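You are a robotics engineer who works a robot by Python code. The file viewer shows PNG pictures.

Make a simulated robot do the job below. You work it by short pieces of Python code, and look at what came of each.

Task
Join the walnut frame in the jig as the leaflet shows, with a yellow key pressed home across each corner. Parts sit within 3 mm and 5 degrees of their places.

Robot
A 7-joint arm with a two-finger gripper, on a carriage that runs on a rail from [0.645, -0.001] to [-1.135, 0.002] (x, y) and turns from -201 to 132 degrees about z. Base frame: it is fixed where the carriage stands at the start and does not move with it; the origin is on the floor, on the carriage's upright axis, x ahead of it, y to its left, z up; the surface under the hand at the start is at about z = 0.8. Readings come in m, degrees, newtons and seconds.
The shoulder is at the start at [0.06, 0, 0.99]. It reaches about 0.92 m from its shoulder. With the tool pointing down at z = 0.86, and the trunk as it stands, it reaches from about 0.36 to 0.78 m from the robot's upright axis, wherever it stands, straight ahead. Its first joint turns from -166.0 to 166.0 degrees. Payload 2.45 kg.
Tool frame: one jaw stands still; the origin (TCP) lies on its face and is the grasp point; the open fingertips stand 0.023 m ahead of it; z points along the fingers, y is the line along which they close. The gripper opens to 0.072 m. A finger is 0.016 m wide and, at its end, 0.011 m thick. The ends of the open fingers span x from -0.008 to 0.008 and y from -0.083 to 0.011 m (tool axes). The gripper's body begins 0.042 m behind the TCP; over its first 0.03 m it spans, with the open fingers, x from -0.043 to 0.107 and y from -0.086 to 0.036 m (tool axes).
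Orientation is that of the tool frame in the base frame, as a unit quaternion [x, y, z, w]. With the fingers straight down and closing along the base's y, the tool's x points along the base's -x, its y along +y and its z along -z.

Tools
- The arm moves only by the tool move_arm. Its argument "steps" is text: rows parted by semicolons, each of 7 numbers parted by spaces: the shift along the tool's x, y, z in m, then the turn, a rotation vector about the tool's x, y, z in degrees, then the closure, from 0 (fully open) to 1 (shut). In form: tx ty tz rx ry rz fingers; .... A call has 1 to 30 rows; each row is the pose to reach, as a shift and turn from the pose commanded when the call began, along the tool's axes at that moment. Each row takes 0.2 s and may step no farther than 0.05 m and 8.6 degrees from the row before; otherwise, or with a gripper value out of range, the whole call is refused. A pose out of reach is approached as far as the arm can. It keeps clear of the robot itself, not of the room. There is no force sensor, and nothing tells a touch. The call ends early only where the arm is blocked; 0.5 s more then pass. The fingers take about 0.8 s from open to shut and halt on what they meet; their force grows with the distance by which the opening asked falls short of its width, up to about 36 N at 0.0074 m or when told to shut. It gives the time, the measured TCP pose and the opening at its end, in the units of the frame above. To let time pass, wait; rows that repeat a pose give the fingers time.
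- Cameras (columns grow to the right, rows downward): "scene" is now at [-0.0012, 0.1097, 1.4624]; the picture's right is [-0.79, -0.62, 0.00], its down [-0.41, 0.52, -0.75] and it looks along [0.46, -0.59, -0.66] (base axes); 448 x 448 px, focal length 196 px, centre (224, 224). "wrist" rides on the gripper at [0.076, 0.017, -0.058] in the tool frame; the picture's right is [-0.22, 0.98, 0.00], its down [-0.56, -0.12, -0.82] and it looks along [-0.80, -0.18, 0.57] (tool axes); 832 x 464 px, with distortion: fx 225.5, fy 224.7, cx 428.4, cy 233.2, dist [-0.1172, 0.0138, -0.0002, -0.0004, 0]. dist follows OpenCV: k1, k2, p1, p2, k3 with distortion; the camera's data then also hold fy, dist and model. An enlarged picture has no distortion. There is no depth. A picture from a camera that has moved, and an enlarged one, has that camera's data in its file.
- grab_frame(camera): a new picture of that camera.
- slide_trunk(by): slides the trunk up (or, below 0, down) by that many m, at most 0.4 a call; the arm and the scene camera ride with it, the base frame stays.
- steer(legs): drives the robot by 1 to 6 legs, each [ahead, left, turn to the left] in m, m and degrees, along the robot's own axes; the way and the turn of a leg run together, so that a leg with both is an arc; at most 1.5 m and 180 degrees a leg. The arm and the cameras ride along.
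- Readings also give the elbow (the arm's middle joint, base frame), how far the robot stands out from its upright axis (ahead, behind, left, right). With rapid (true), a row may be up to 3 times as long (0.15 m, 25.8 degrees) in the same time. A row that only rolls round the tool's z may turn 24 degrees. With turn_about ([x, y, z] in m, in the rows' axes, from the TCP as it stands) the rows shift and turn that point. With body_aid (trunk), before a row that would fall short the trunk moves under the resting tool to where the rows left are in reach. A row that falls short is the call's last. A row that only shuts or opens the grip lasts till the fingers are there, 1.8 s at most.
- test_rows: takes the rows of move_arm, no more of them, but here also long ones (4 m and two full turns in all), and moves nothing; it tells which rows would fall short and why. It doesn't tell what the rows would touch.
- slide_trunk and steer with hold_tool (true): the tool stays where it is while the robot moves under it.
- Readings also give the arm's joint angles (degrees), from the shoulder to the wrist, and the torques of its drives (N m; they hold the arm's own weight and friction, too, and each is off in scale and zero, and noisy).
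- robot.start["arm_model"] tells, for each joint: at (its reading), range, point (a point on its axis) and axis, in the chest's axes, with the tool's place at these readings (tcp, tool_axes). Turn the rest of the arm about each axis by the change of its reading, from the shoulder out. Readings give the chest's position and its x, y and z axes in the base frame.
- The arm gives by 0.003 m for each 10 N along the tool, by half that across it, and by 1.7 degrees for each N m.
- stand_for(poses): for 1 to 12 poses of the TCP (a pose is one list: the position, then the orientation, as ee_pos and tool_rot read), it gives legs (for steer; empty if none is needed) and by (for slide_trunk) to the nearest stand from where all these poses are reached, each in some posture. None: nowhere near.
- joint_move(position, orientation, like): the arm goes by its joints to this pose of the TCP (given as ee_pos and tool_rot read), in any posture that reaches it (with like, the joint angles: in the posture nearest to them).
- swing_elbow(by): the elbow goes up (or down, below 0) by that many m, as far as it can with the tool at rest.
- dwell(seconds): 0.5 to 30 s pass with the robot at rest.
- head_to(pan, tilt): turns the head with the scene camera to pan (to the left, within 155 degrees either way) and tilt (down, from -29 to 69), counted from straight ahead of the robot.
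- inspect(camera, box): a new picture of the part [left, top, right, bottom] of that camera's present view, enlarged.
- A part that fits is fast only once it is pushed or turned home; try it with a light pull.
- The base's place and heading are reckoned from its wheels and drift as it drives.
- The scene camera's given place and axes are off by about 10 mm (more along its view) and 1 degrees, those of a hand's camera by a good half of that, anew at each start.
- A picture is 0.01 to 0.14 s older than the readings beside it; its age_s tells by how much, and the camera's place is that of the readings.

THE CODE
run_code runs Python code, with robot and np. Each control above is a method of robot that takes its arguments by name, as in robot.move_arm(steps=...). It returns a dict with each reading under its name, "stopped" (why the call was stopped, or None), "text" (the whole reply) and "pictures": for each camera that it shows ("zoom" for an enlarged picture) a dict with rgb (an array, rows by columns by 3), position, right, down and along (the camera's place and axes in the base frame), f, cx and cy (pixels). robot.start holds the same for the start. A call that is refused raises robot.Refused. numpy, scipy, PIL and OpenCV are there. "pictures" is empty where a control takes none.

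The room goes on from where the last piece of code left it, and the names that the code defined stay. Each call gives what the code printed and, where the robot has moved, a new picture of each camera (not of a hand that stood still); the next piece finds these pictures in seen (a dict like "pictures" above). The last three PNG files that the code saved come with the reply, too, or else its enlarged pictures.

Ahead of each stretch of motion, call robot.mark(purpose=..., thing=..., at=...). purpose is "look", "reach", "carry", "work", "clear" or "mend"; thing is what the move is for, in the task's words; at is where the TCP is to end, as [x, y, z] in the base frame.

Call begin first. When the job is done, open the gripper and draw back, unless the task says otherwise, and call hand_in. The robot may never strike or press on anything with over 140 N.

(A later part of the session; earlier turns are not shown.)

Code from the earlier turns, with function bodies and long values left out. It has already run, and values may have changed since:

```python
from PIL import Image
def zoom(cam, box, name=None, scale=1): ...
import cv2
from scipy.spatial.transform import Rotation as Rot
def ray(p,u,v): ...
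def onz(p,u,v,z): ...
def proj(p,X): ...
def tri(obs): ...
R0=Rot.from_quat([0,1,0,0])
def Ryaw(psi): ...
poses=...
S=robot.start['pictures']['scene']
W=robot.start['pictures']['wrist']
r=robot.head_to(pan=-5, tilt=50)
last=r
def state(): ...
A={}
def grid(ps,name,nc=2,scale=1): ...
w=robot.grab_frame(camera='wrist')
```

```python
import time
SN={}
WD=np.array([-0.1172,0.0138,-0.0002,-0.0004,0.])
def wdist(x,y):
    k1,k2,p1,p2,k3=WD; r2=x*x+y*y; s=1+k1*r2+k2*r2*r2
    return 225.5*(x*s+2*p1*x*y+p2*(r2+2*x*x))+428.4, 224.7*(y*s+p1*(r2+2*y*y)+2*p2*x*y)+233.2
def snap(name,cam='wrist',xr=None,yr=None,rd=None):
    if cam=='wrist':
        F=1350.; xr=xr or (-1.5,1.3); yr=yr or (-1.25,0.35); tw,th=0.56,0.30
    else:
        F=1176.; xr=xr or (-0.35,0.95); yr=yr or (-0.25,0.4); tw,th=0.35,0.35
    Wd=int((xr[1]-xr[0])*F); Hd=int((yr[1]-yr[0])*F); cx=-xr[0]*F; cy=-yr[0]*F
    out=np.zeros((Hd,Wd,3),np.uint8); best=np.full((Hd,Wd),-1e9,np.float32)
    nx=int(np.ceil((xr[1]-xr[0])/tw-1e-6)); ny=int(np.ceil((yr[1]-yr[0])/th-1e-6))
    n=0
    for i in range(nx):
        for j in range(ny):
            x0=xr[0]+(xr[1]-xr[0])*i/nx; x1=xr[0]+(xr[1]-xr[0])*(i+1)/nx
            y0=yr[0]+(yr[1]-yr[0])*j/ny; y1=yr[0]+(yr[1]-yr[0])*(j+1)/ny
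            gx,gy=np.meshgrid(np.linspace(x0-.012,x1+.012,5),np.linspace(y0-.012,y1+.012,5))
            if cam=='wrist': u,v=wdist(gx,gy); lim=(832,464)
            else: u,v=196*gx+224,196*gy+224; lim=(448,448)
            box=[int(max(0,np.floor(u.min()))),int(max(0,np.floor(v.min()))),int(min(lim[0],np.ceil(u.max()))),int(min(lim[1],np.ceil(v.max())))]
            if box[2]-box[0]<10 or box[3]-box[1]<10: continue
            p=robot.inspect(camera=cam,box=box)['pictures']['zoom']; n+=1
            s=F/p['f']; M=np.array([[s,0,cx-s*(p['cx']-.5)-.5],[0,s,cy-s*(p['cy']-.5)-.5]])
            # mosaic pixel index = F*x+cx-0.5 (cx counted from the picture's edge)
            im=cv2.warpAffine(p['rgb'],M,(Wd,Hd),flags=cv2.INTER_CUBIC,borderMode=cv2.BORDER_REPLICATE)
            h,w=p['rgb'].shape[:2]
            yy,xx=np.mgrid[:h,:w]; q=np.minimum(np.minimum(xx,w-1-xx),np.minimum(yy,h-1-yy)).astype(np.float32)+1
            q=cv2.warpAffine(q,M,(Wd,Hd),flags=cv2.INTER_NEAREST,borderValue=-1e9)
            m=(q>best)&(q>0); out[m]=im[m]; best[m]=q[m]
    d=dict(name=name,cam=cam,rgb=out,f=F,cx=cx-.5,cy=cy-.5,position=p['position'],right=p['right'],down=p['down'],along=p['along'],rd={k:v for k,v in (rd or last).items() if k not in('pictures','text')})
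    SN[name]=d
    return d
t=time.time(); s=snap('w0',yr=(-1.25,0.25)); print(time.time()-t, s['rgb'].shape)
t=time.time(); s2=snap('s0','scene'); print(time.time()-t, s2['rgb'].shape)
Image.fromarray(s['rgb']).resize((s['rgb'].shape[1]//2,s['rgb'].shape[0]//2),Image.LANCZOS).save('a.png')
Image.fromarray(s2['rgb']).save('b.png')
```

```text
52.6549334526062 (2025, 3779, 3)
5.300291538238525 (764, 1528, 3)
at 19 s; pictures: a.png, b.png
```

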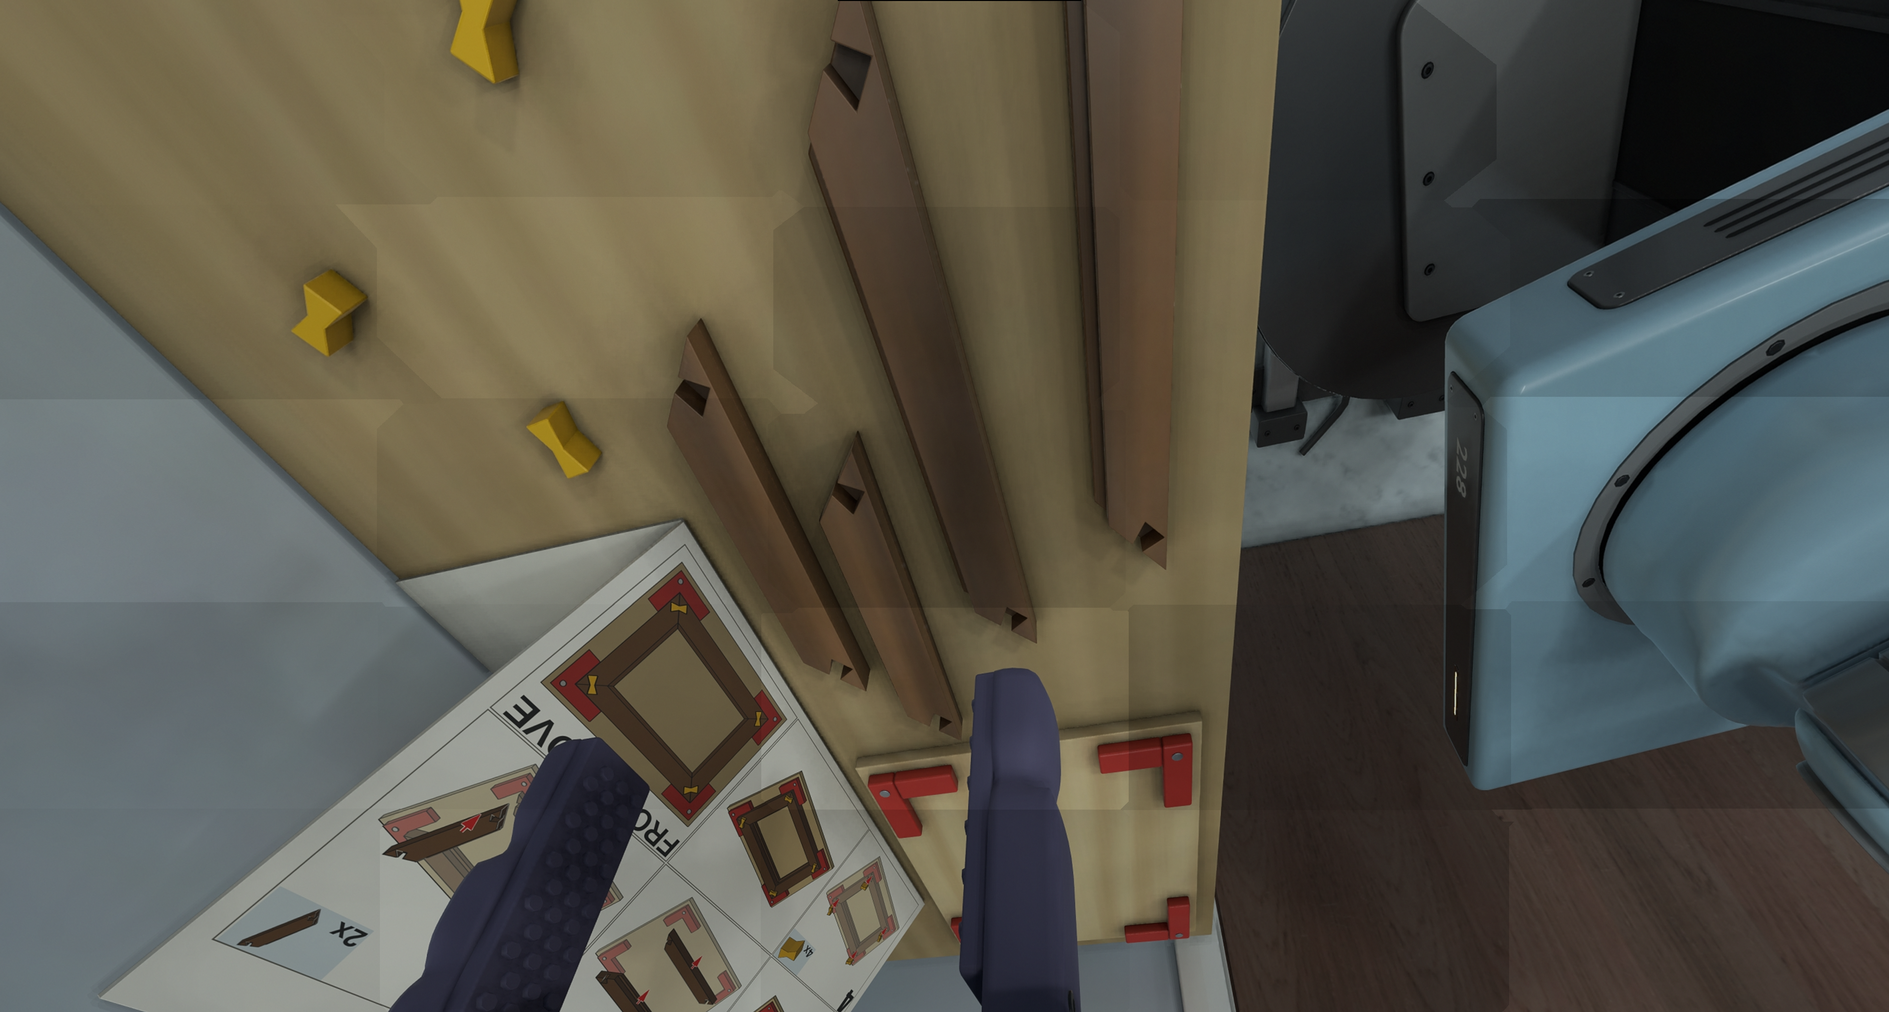

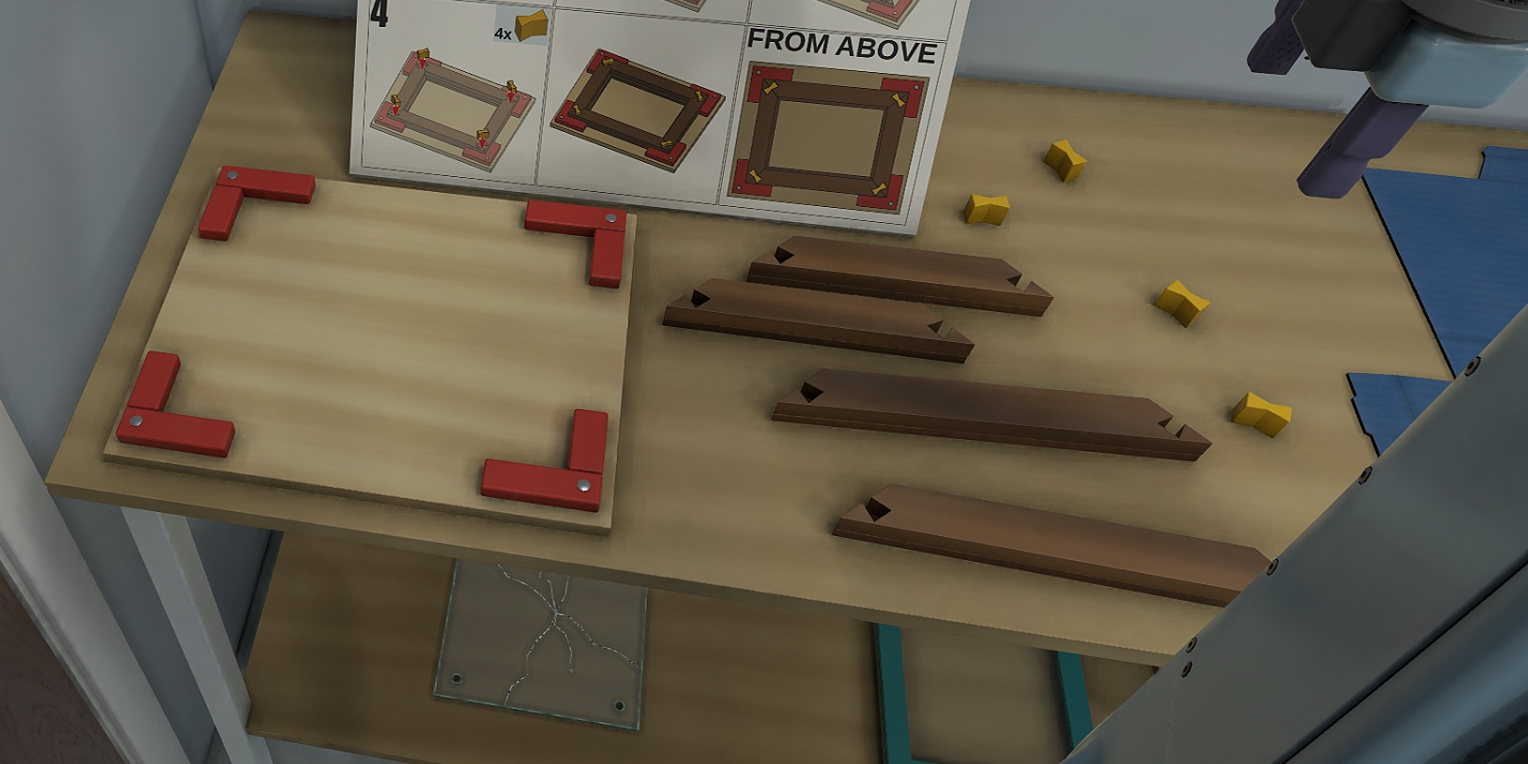

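```python
def crop(s,u,v,h=100,sc=4,marks=None,g=1.0,hw=None):
    hw=hw or h
    M=np.array([[sc,0,-(u-hw)*sc],[0,sc,-(v-h)*sc]],float)
    im=cv2.warpAffine(s['rgb'],M,(int(2*hw*sc),int(2*h*sc)),flags=cv2.INTER_CUBIC)
    if g!=1: im=np.clip(255*(im/255.)**g,0,255).astype(np.uint8)
    im=np.ascontiguousarray(im)
    st=20 if max(h,hw)<=120 else 50
    for a in range(int(np.ceil((u-hw)/st))*st,int(u+hw),st):
        x=int((a-u+hw)*sc); cv2.line(im,(x,0),(x,8),(0,255,255),1); cv2.putText(im,str(a),(x-14,20),0,0.35,(0,255,255),1)
    for a in range(int(np.ceil((v-h)/st))*st,int(v+h),st):
        y=int((a-v+h)*sc); cv2.line(im,(0,y),(8,y),(0,255,255),1); cv2.putText(im,str(a),(10,y+4),0,0.35,(0,255,255),1)
    return im
w0=SN['w0']; s0=SN['s0']
pairs=[((611,217),(885,793)),((584,485),(1177,757)),((136,421),(1178,935)),((839,518),(1166,568)),((777,403),(1036,642)),((1212,443),None),((666,307),(962,738)),((974,345),(854,447)),((752,262),(867,690)),((1053,297),(688,338)),((917,235),(684,520))]
for a,b in pairs:
    if b: print(a,tri([(s0,*a),(w0,b[0]*2,b[1]*2)]))
grid([crop(w0,1700,180,170,2.5,g=0.7),crop(w0,1390,760,170,2.5,g=0.7),crop(w0,2270,1060,170,2.5,g=0.7),crop(w0,660,620,170,2.5,g=0.7)],'a.png',2)
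```

```text
(611, 217) (array([ 0.658 , -0.5762,  0.8339]), [0.006083791632113907, 0.0060837916321140086])
(584, 485) (array([ 0.6587, -0.3598,  0.8318]), [0.00021578563597322284, 0.00021578563597332578])
(136, 421) (array([ 0.9438, -0.3617,  0.823 ]), [0.0014512945029963966, 0.0014512945029962938])
(839, 518) (array([ 0.5095, -0.3631,  0.8348]), [0.0003925823505864071, 0.0003925823505863919])
(777, 403) (array([ 0.5432, -0.4381,  0.8342]), [0.0017514457132764183, 0.0017514457132765339])
(666, 307) (array([ 0.6149, -0.5039,  0.8312]), [0.004338894259895529, 0.004338894259895705])
(974, 345) (array([ 0.4198, -0.4956,  0.8464]), [0.004183272674166564, 0.004183272674166519])
(752, 262) (array([ 0.5586, -0.5491,  0.8363]), [0.005754579783264035, 0.0057545797832640145])
(1053, 297) (array([ 0.3681, -0.5378,  0.8552]), [0.004719204303363373, 0.004719204303363468])
(917, 235) (array([ 0.4417, -0.599 ,  0.8314]), [0.00744768034436463, 0.007447680344364501])
at 19 s; pictures: a.png
```

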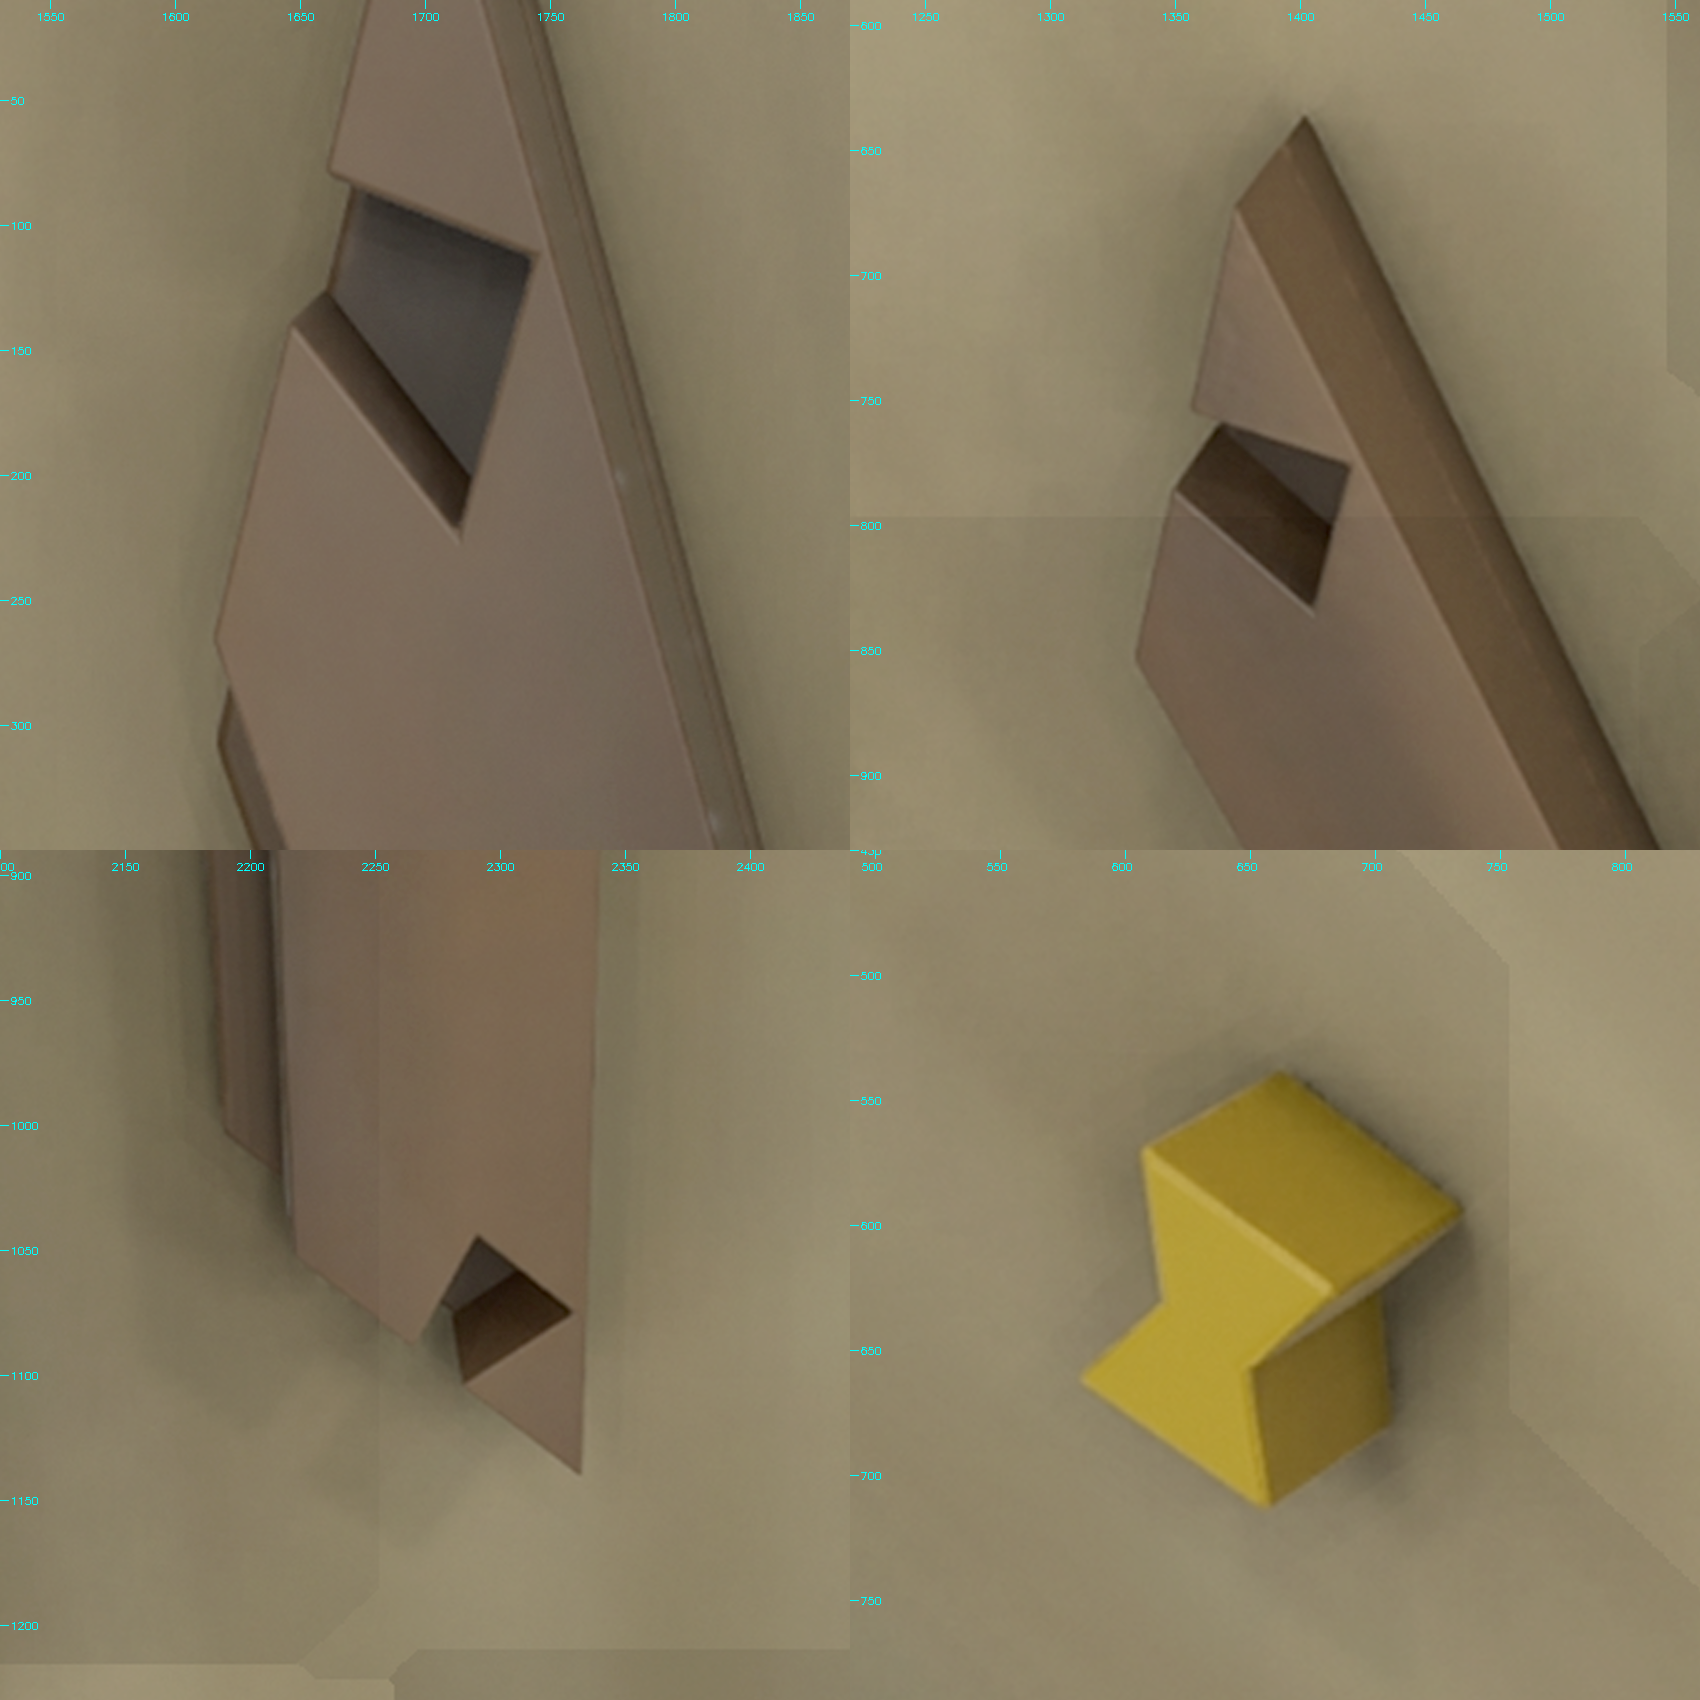

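```python
zt=0.822
P=lambda u,v,z=zt: onz(w0,u,v,z)
m1,m2,b1,b2,ic,tip=P(1661,79),P(1646,141),P(1746,112),P(1714,226),P(1616,265),P(2072,1284)
print(m1,m2,b1,b2,ic,tip)
n=np.linalg.norm
print('mouth',n(m1-m2),'back',n(b1-b2),'depth',n((m1+m2-b1-b2)/2),'mid to inner',n((m1+m2)/2-ic))
t4,t4b,i4=P(1374,672),P(1734,1380),P(1334,853)
mm=(P(1357,754)+P(1349,786))/2
print('rail4',t4,t4b,n(t4-t4b),'mitre',n(t4-i4),'slot from tip',n(mm-t4))
def height(top,bot,z=zt):
    T=P(*top,z); o,d=ray(w0,*bot); s=((T-o)[:2]@d[:2])/(d[:2]@d[:2]); return z-(o+s*d)[2]
print('H',height((1374,672),(1402,636)),'slot depth',height((1349,786),(1368,759)),height((1646,141),(1661,126)))
k=[P(*q) for q in [(606,571),(682,628),(650,657),(657,712),(582,661),(615,631)]]
print(np.array(k)); print('key end',n(k[0]-k[1]),n(k[3]-k[4]),'waist',n(k[2]-k[5]),'len',n((k[0]+k[1]-k[3]-k[4])/2),'h',height((606,571),(663,539)),height((682,628),(736,594)))
def top(s,x0,x1,y0,y1,z,res=0.0004,g=1):
    # as seen from the robot: right = -x, down = +y
    xs=np.arange(x1,x0,-res); ys=np.arange(y0,y1,res); X,Y=np.meshgrid(xs,ys)
    uv=proj(s,np.stack([X.ravel(),Y.ravel(),np.full(X.size,z)],1)).astype(np.float32)
    im=cv2.remap(s['rgb'],uv[:,0].reshape(X.shape),uv[:,1].reshape(X.shape),cv2.INTER_CUBIC)
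    if g!=1: im=np.clip(255*(im/255.)**g,0,255).astype(np.uint8)
    st=0.05 if res>0.00025 else 0.01
    for a in np.arange(np.ceil(x0/st)*st,x1,st):
        x=int((x1-a)/res); cv2.line(im,(x,0),(x,8),(0,255,255),1); cv2.putText(im,'%.2f'%a,(x-14,20),0,0.35,(0,255,255),1)
    for a in np.arange(np.ceil(y0/st)*st,y1,st):
        y=int((a-y0)/res); cv2.line(im,(0,y),(8,y),(0,255,255),1); cv2.putText(im,'%.2f'%a,(10,y+4),0,0.35,(0,255,255),1)
    return im
grid([top(w0,0.2,1.0,-0.72,-0.3,zt,0.0005),top(s0,0.2,1.0,-0.72,-0.3,zt,0.0005)],'a.png',1)
```

```text
[ 0.3126 -0.4586  0.822 ] [ 0.318  -0.4637  0.822 ] [ 0.3186 -0.4469  0.822 ] [ 0.329  -0.4568  0.822 ] [ 0.3297 -0.4746  0.822 ] [ 0.5513 -0.4383  0.822 ]
mouth 0.007434156085456795 back 0.014353183855467336 depth 0.012589065270340259 mid to inner 0.019756402558975573
rail4 [ 0.3725 -0.5489  0.822 ] [ 0.5656 -0.5501  0.822 ] 0.1930872491383616 mitre 0.040794780183283016 slot from tip 0.021054473895001955
H 0.020245938817095133 slot depth 0.013973014540280881 0.015129650357539992
[[ 0.3265 -0.6845  0.822 ]
 [ 0.3369 -0.6793  0.822 ]
 [ 0.3394 -0.6905  0.822 ]
 [ 0.3473 -0.6989  0.822 ]
 [ 0.337  -0.7047  0.822 ]
 [ 0.3344 -0.6929  0.822 ]]
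key end 0.011659544581970202 0.011829903236241087 waist 0.005484624771678577 len 0.02248072502534721 h 0.018825357236549878 0.019303947275411848
at 19 s; pictures: a.png
```

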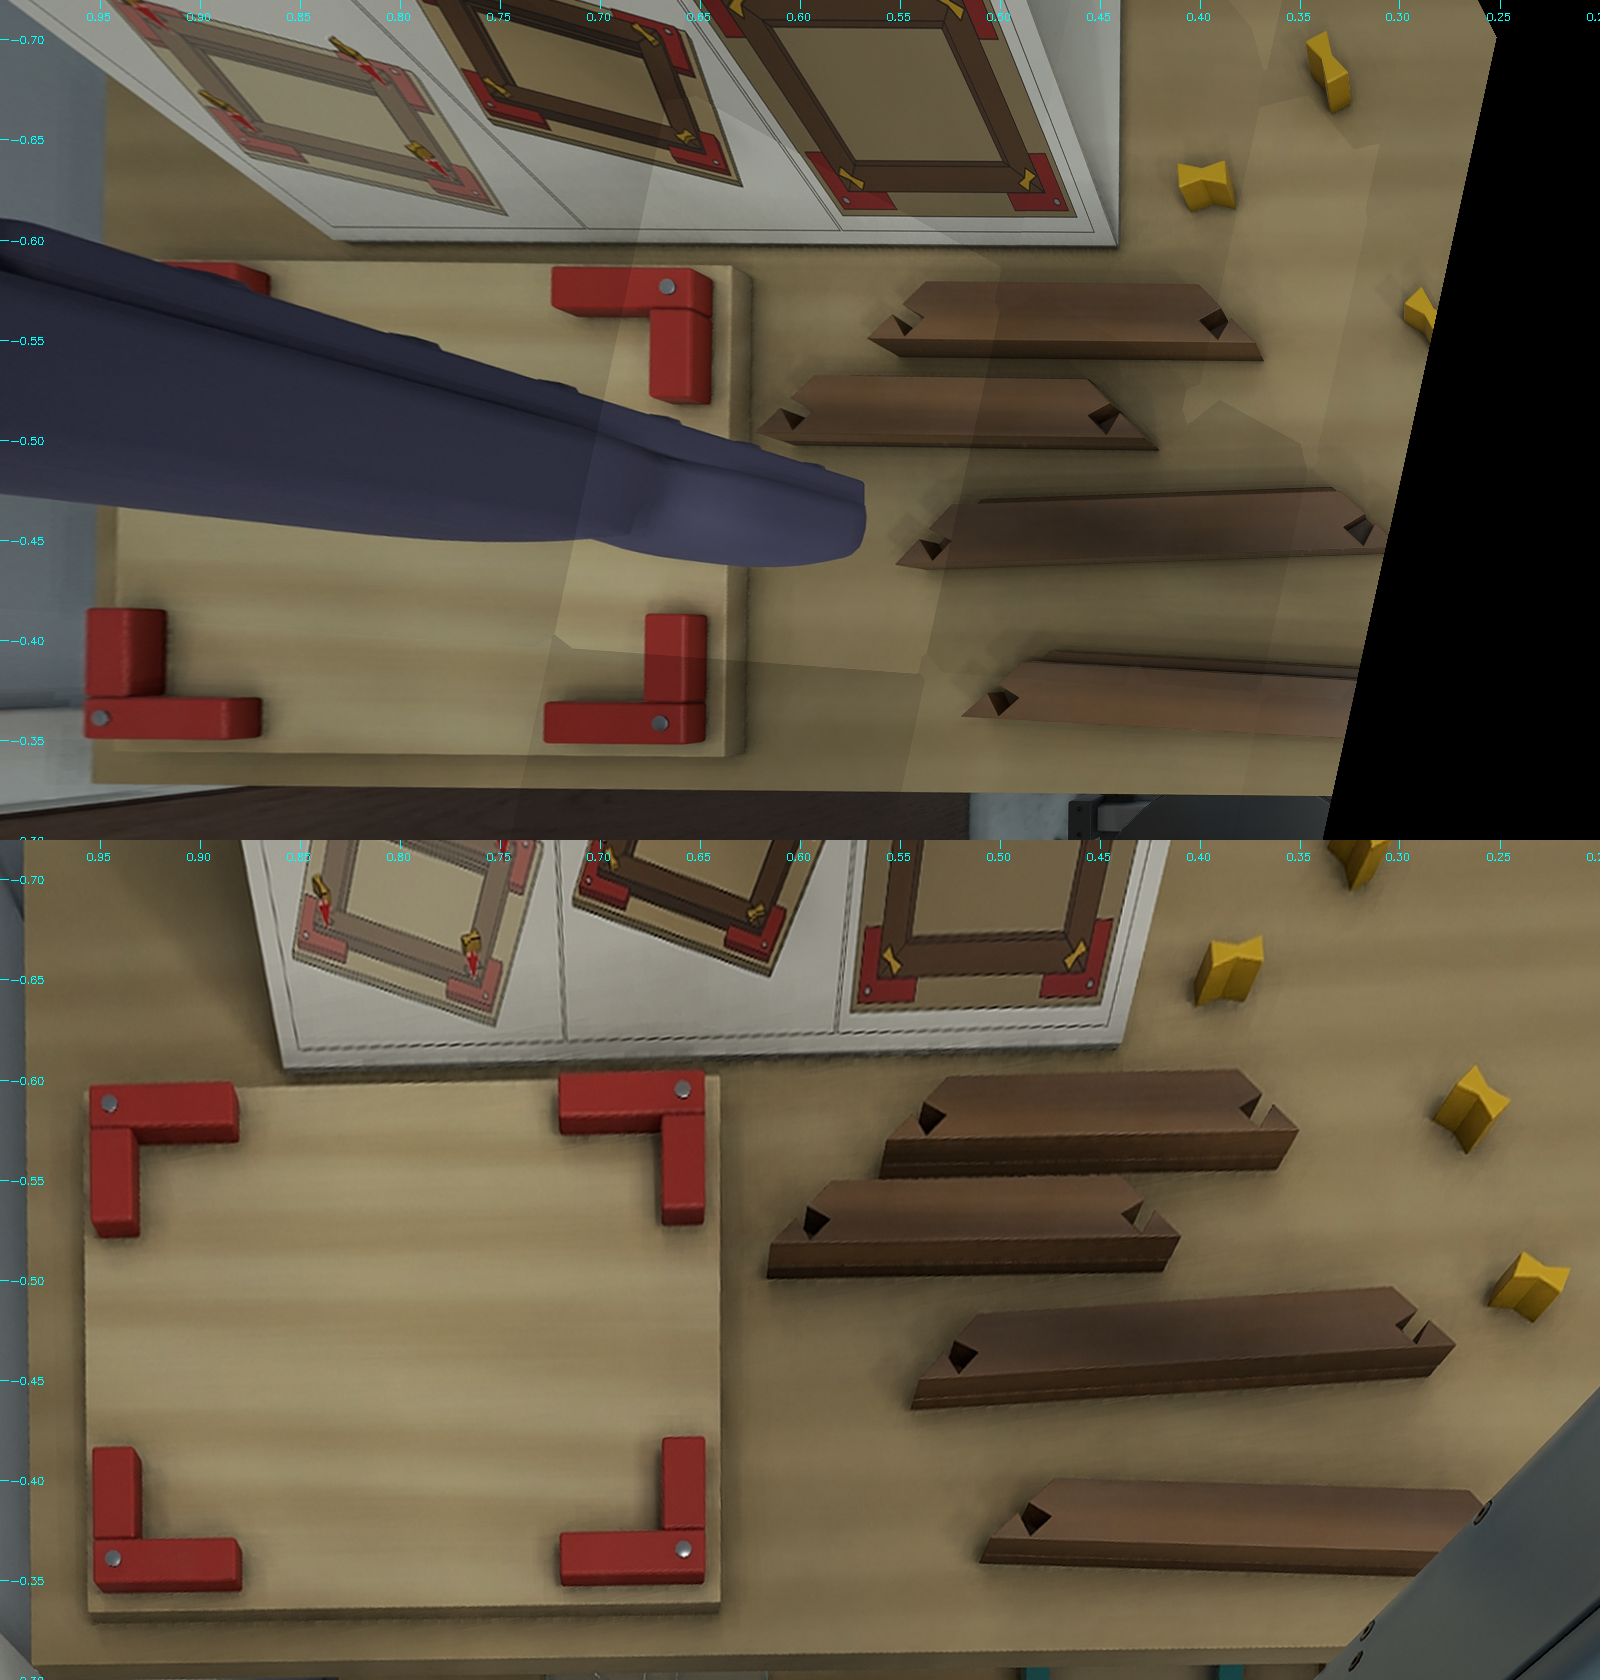

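```python
p0=robot.start['pictures']['wrist']
Rc0=np.stack([p0['right'],p0['down'],p0['along']],1)
Rtc=np.array([[-1,0,0],[0,1,0],[0,0,-1.]])@Rc0
Rtc[2,0]=0; U,_,Vt=np.linalg.svd(Rtc); Rtc=U@Vt
ttc=np.array([0.076,0.017,-0.058])
tv=dict(w0); tv.update(position=ttc,right=Rtc[:,0],down=Rtc[:,1],along=Rtc[:,2])
ims=[]
for (u,v,y0,y1) in [(2040,1560,0,0.011),(1150,1700,-0.0719,-0.083)]:
    im=crop(w0,u,v,300,1.5,g=0.6)
    for a,b in [((.008,y0,.023),(.008,y0,-.02)),((-.008,y0,.023),(-.008,y0,-.02)),((.008,y0,.023),(-.008,y0,.023)),((.008,y0,.023),(.008,y1,.023)),((.008,y1,.023),(.008,y1,-.02))]:
        q=(proj(tv,np.array([a,b]))-[u-300,v-300])*1.5
        cv2.line(im,tuple(q[0].astype(int)),tuple(q[1].astype(int)),(255,0,0),1)
    ims.append(im)
grid(ims,'a.png',2)
print(Rtc)
```

```text
[[-0.2176 -0.5587 -0.8003]
 [ 0.976  -0.1246 -0.1784]
 [-0.0001 -0.8199  0.5724]]
at 19 s; pictures: a.png
```

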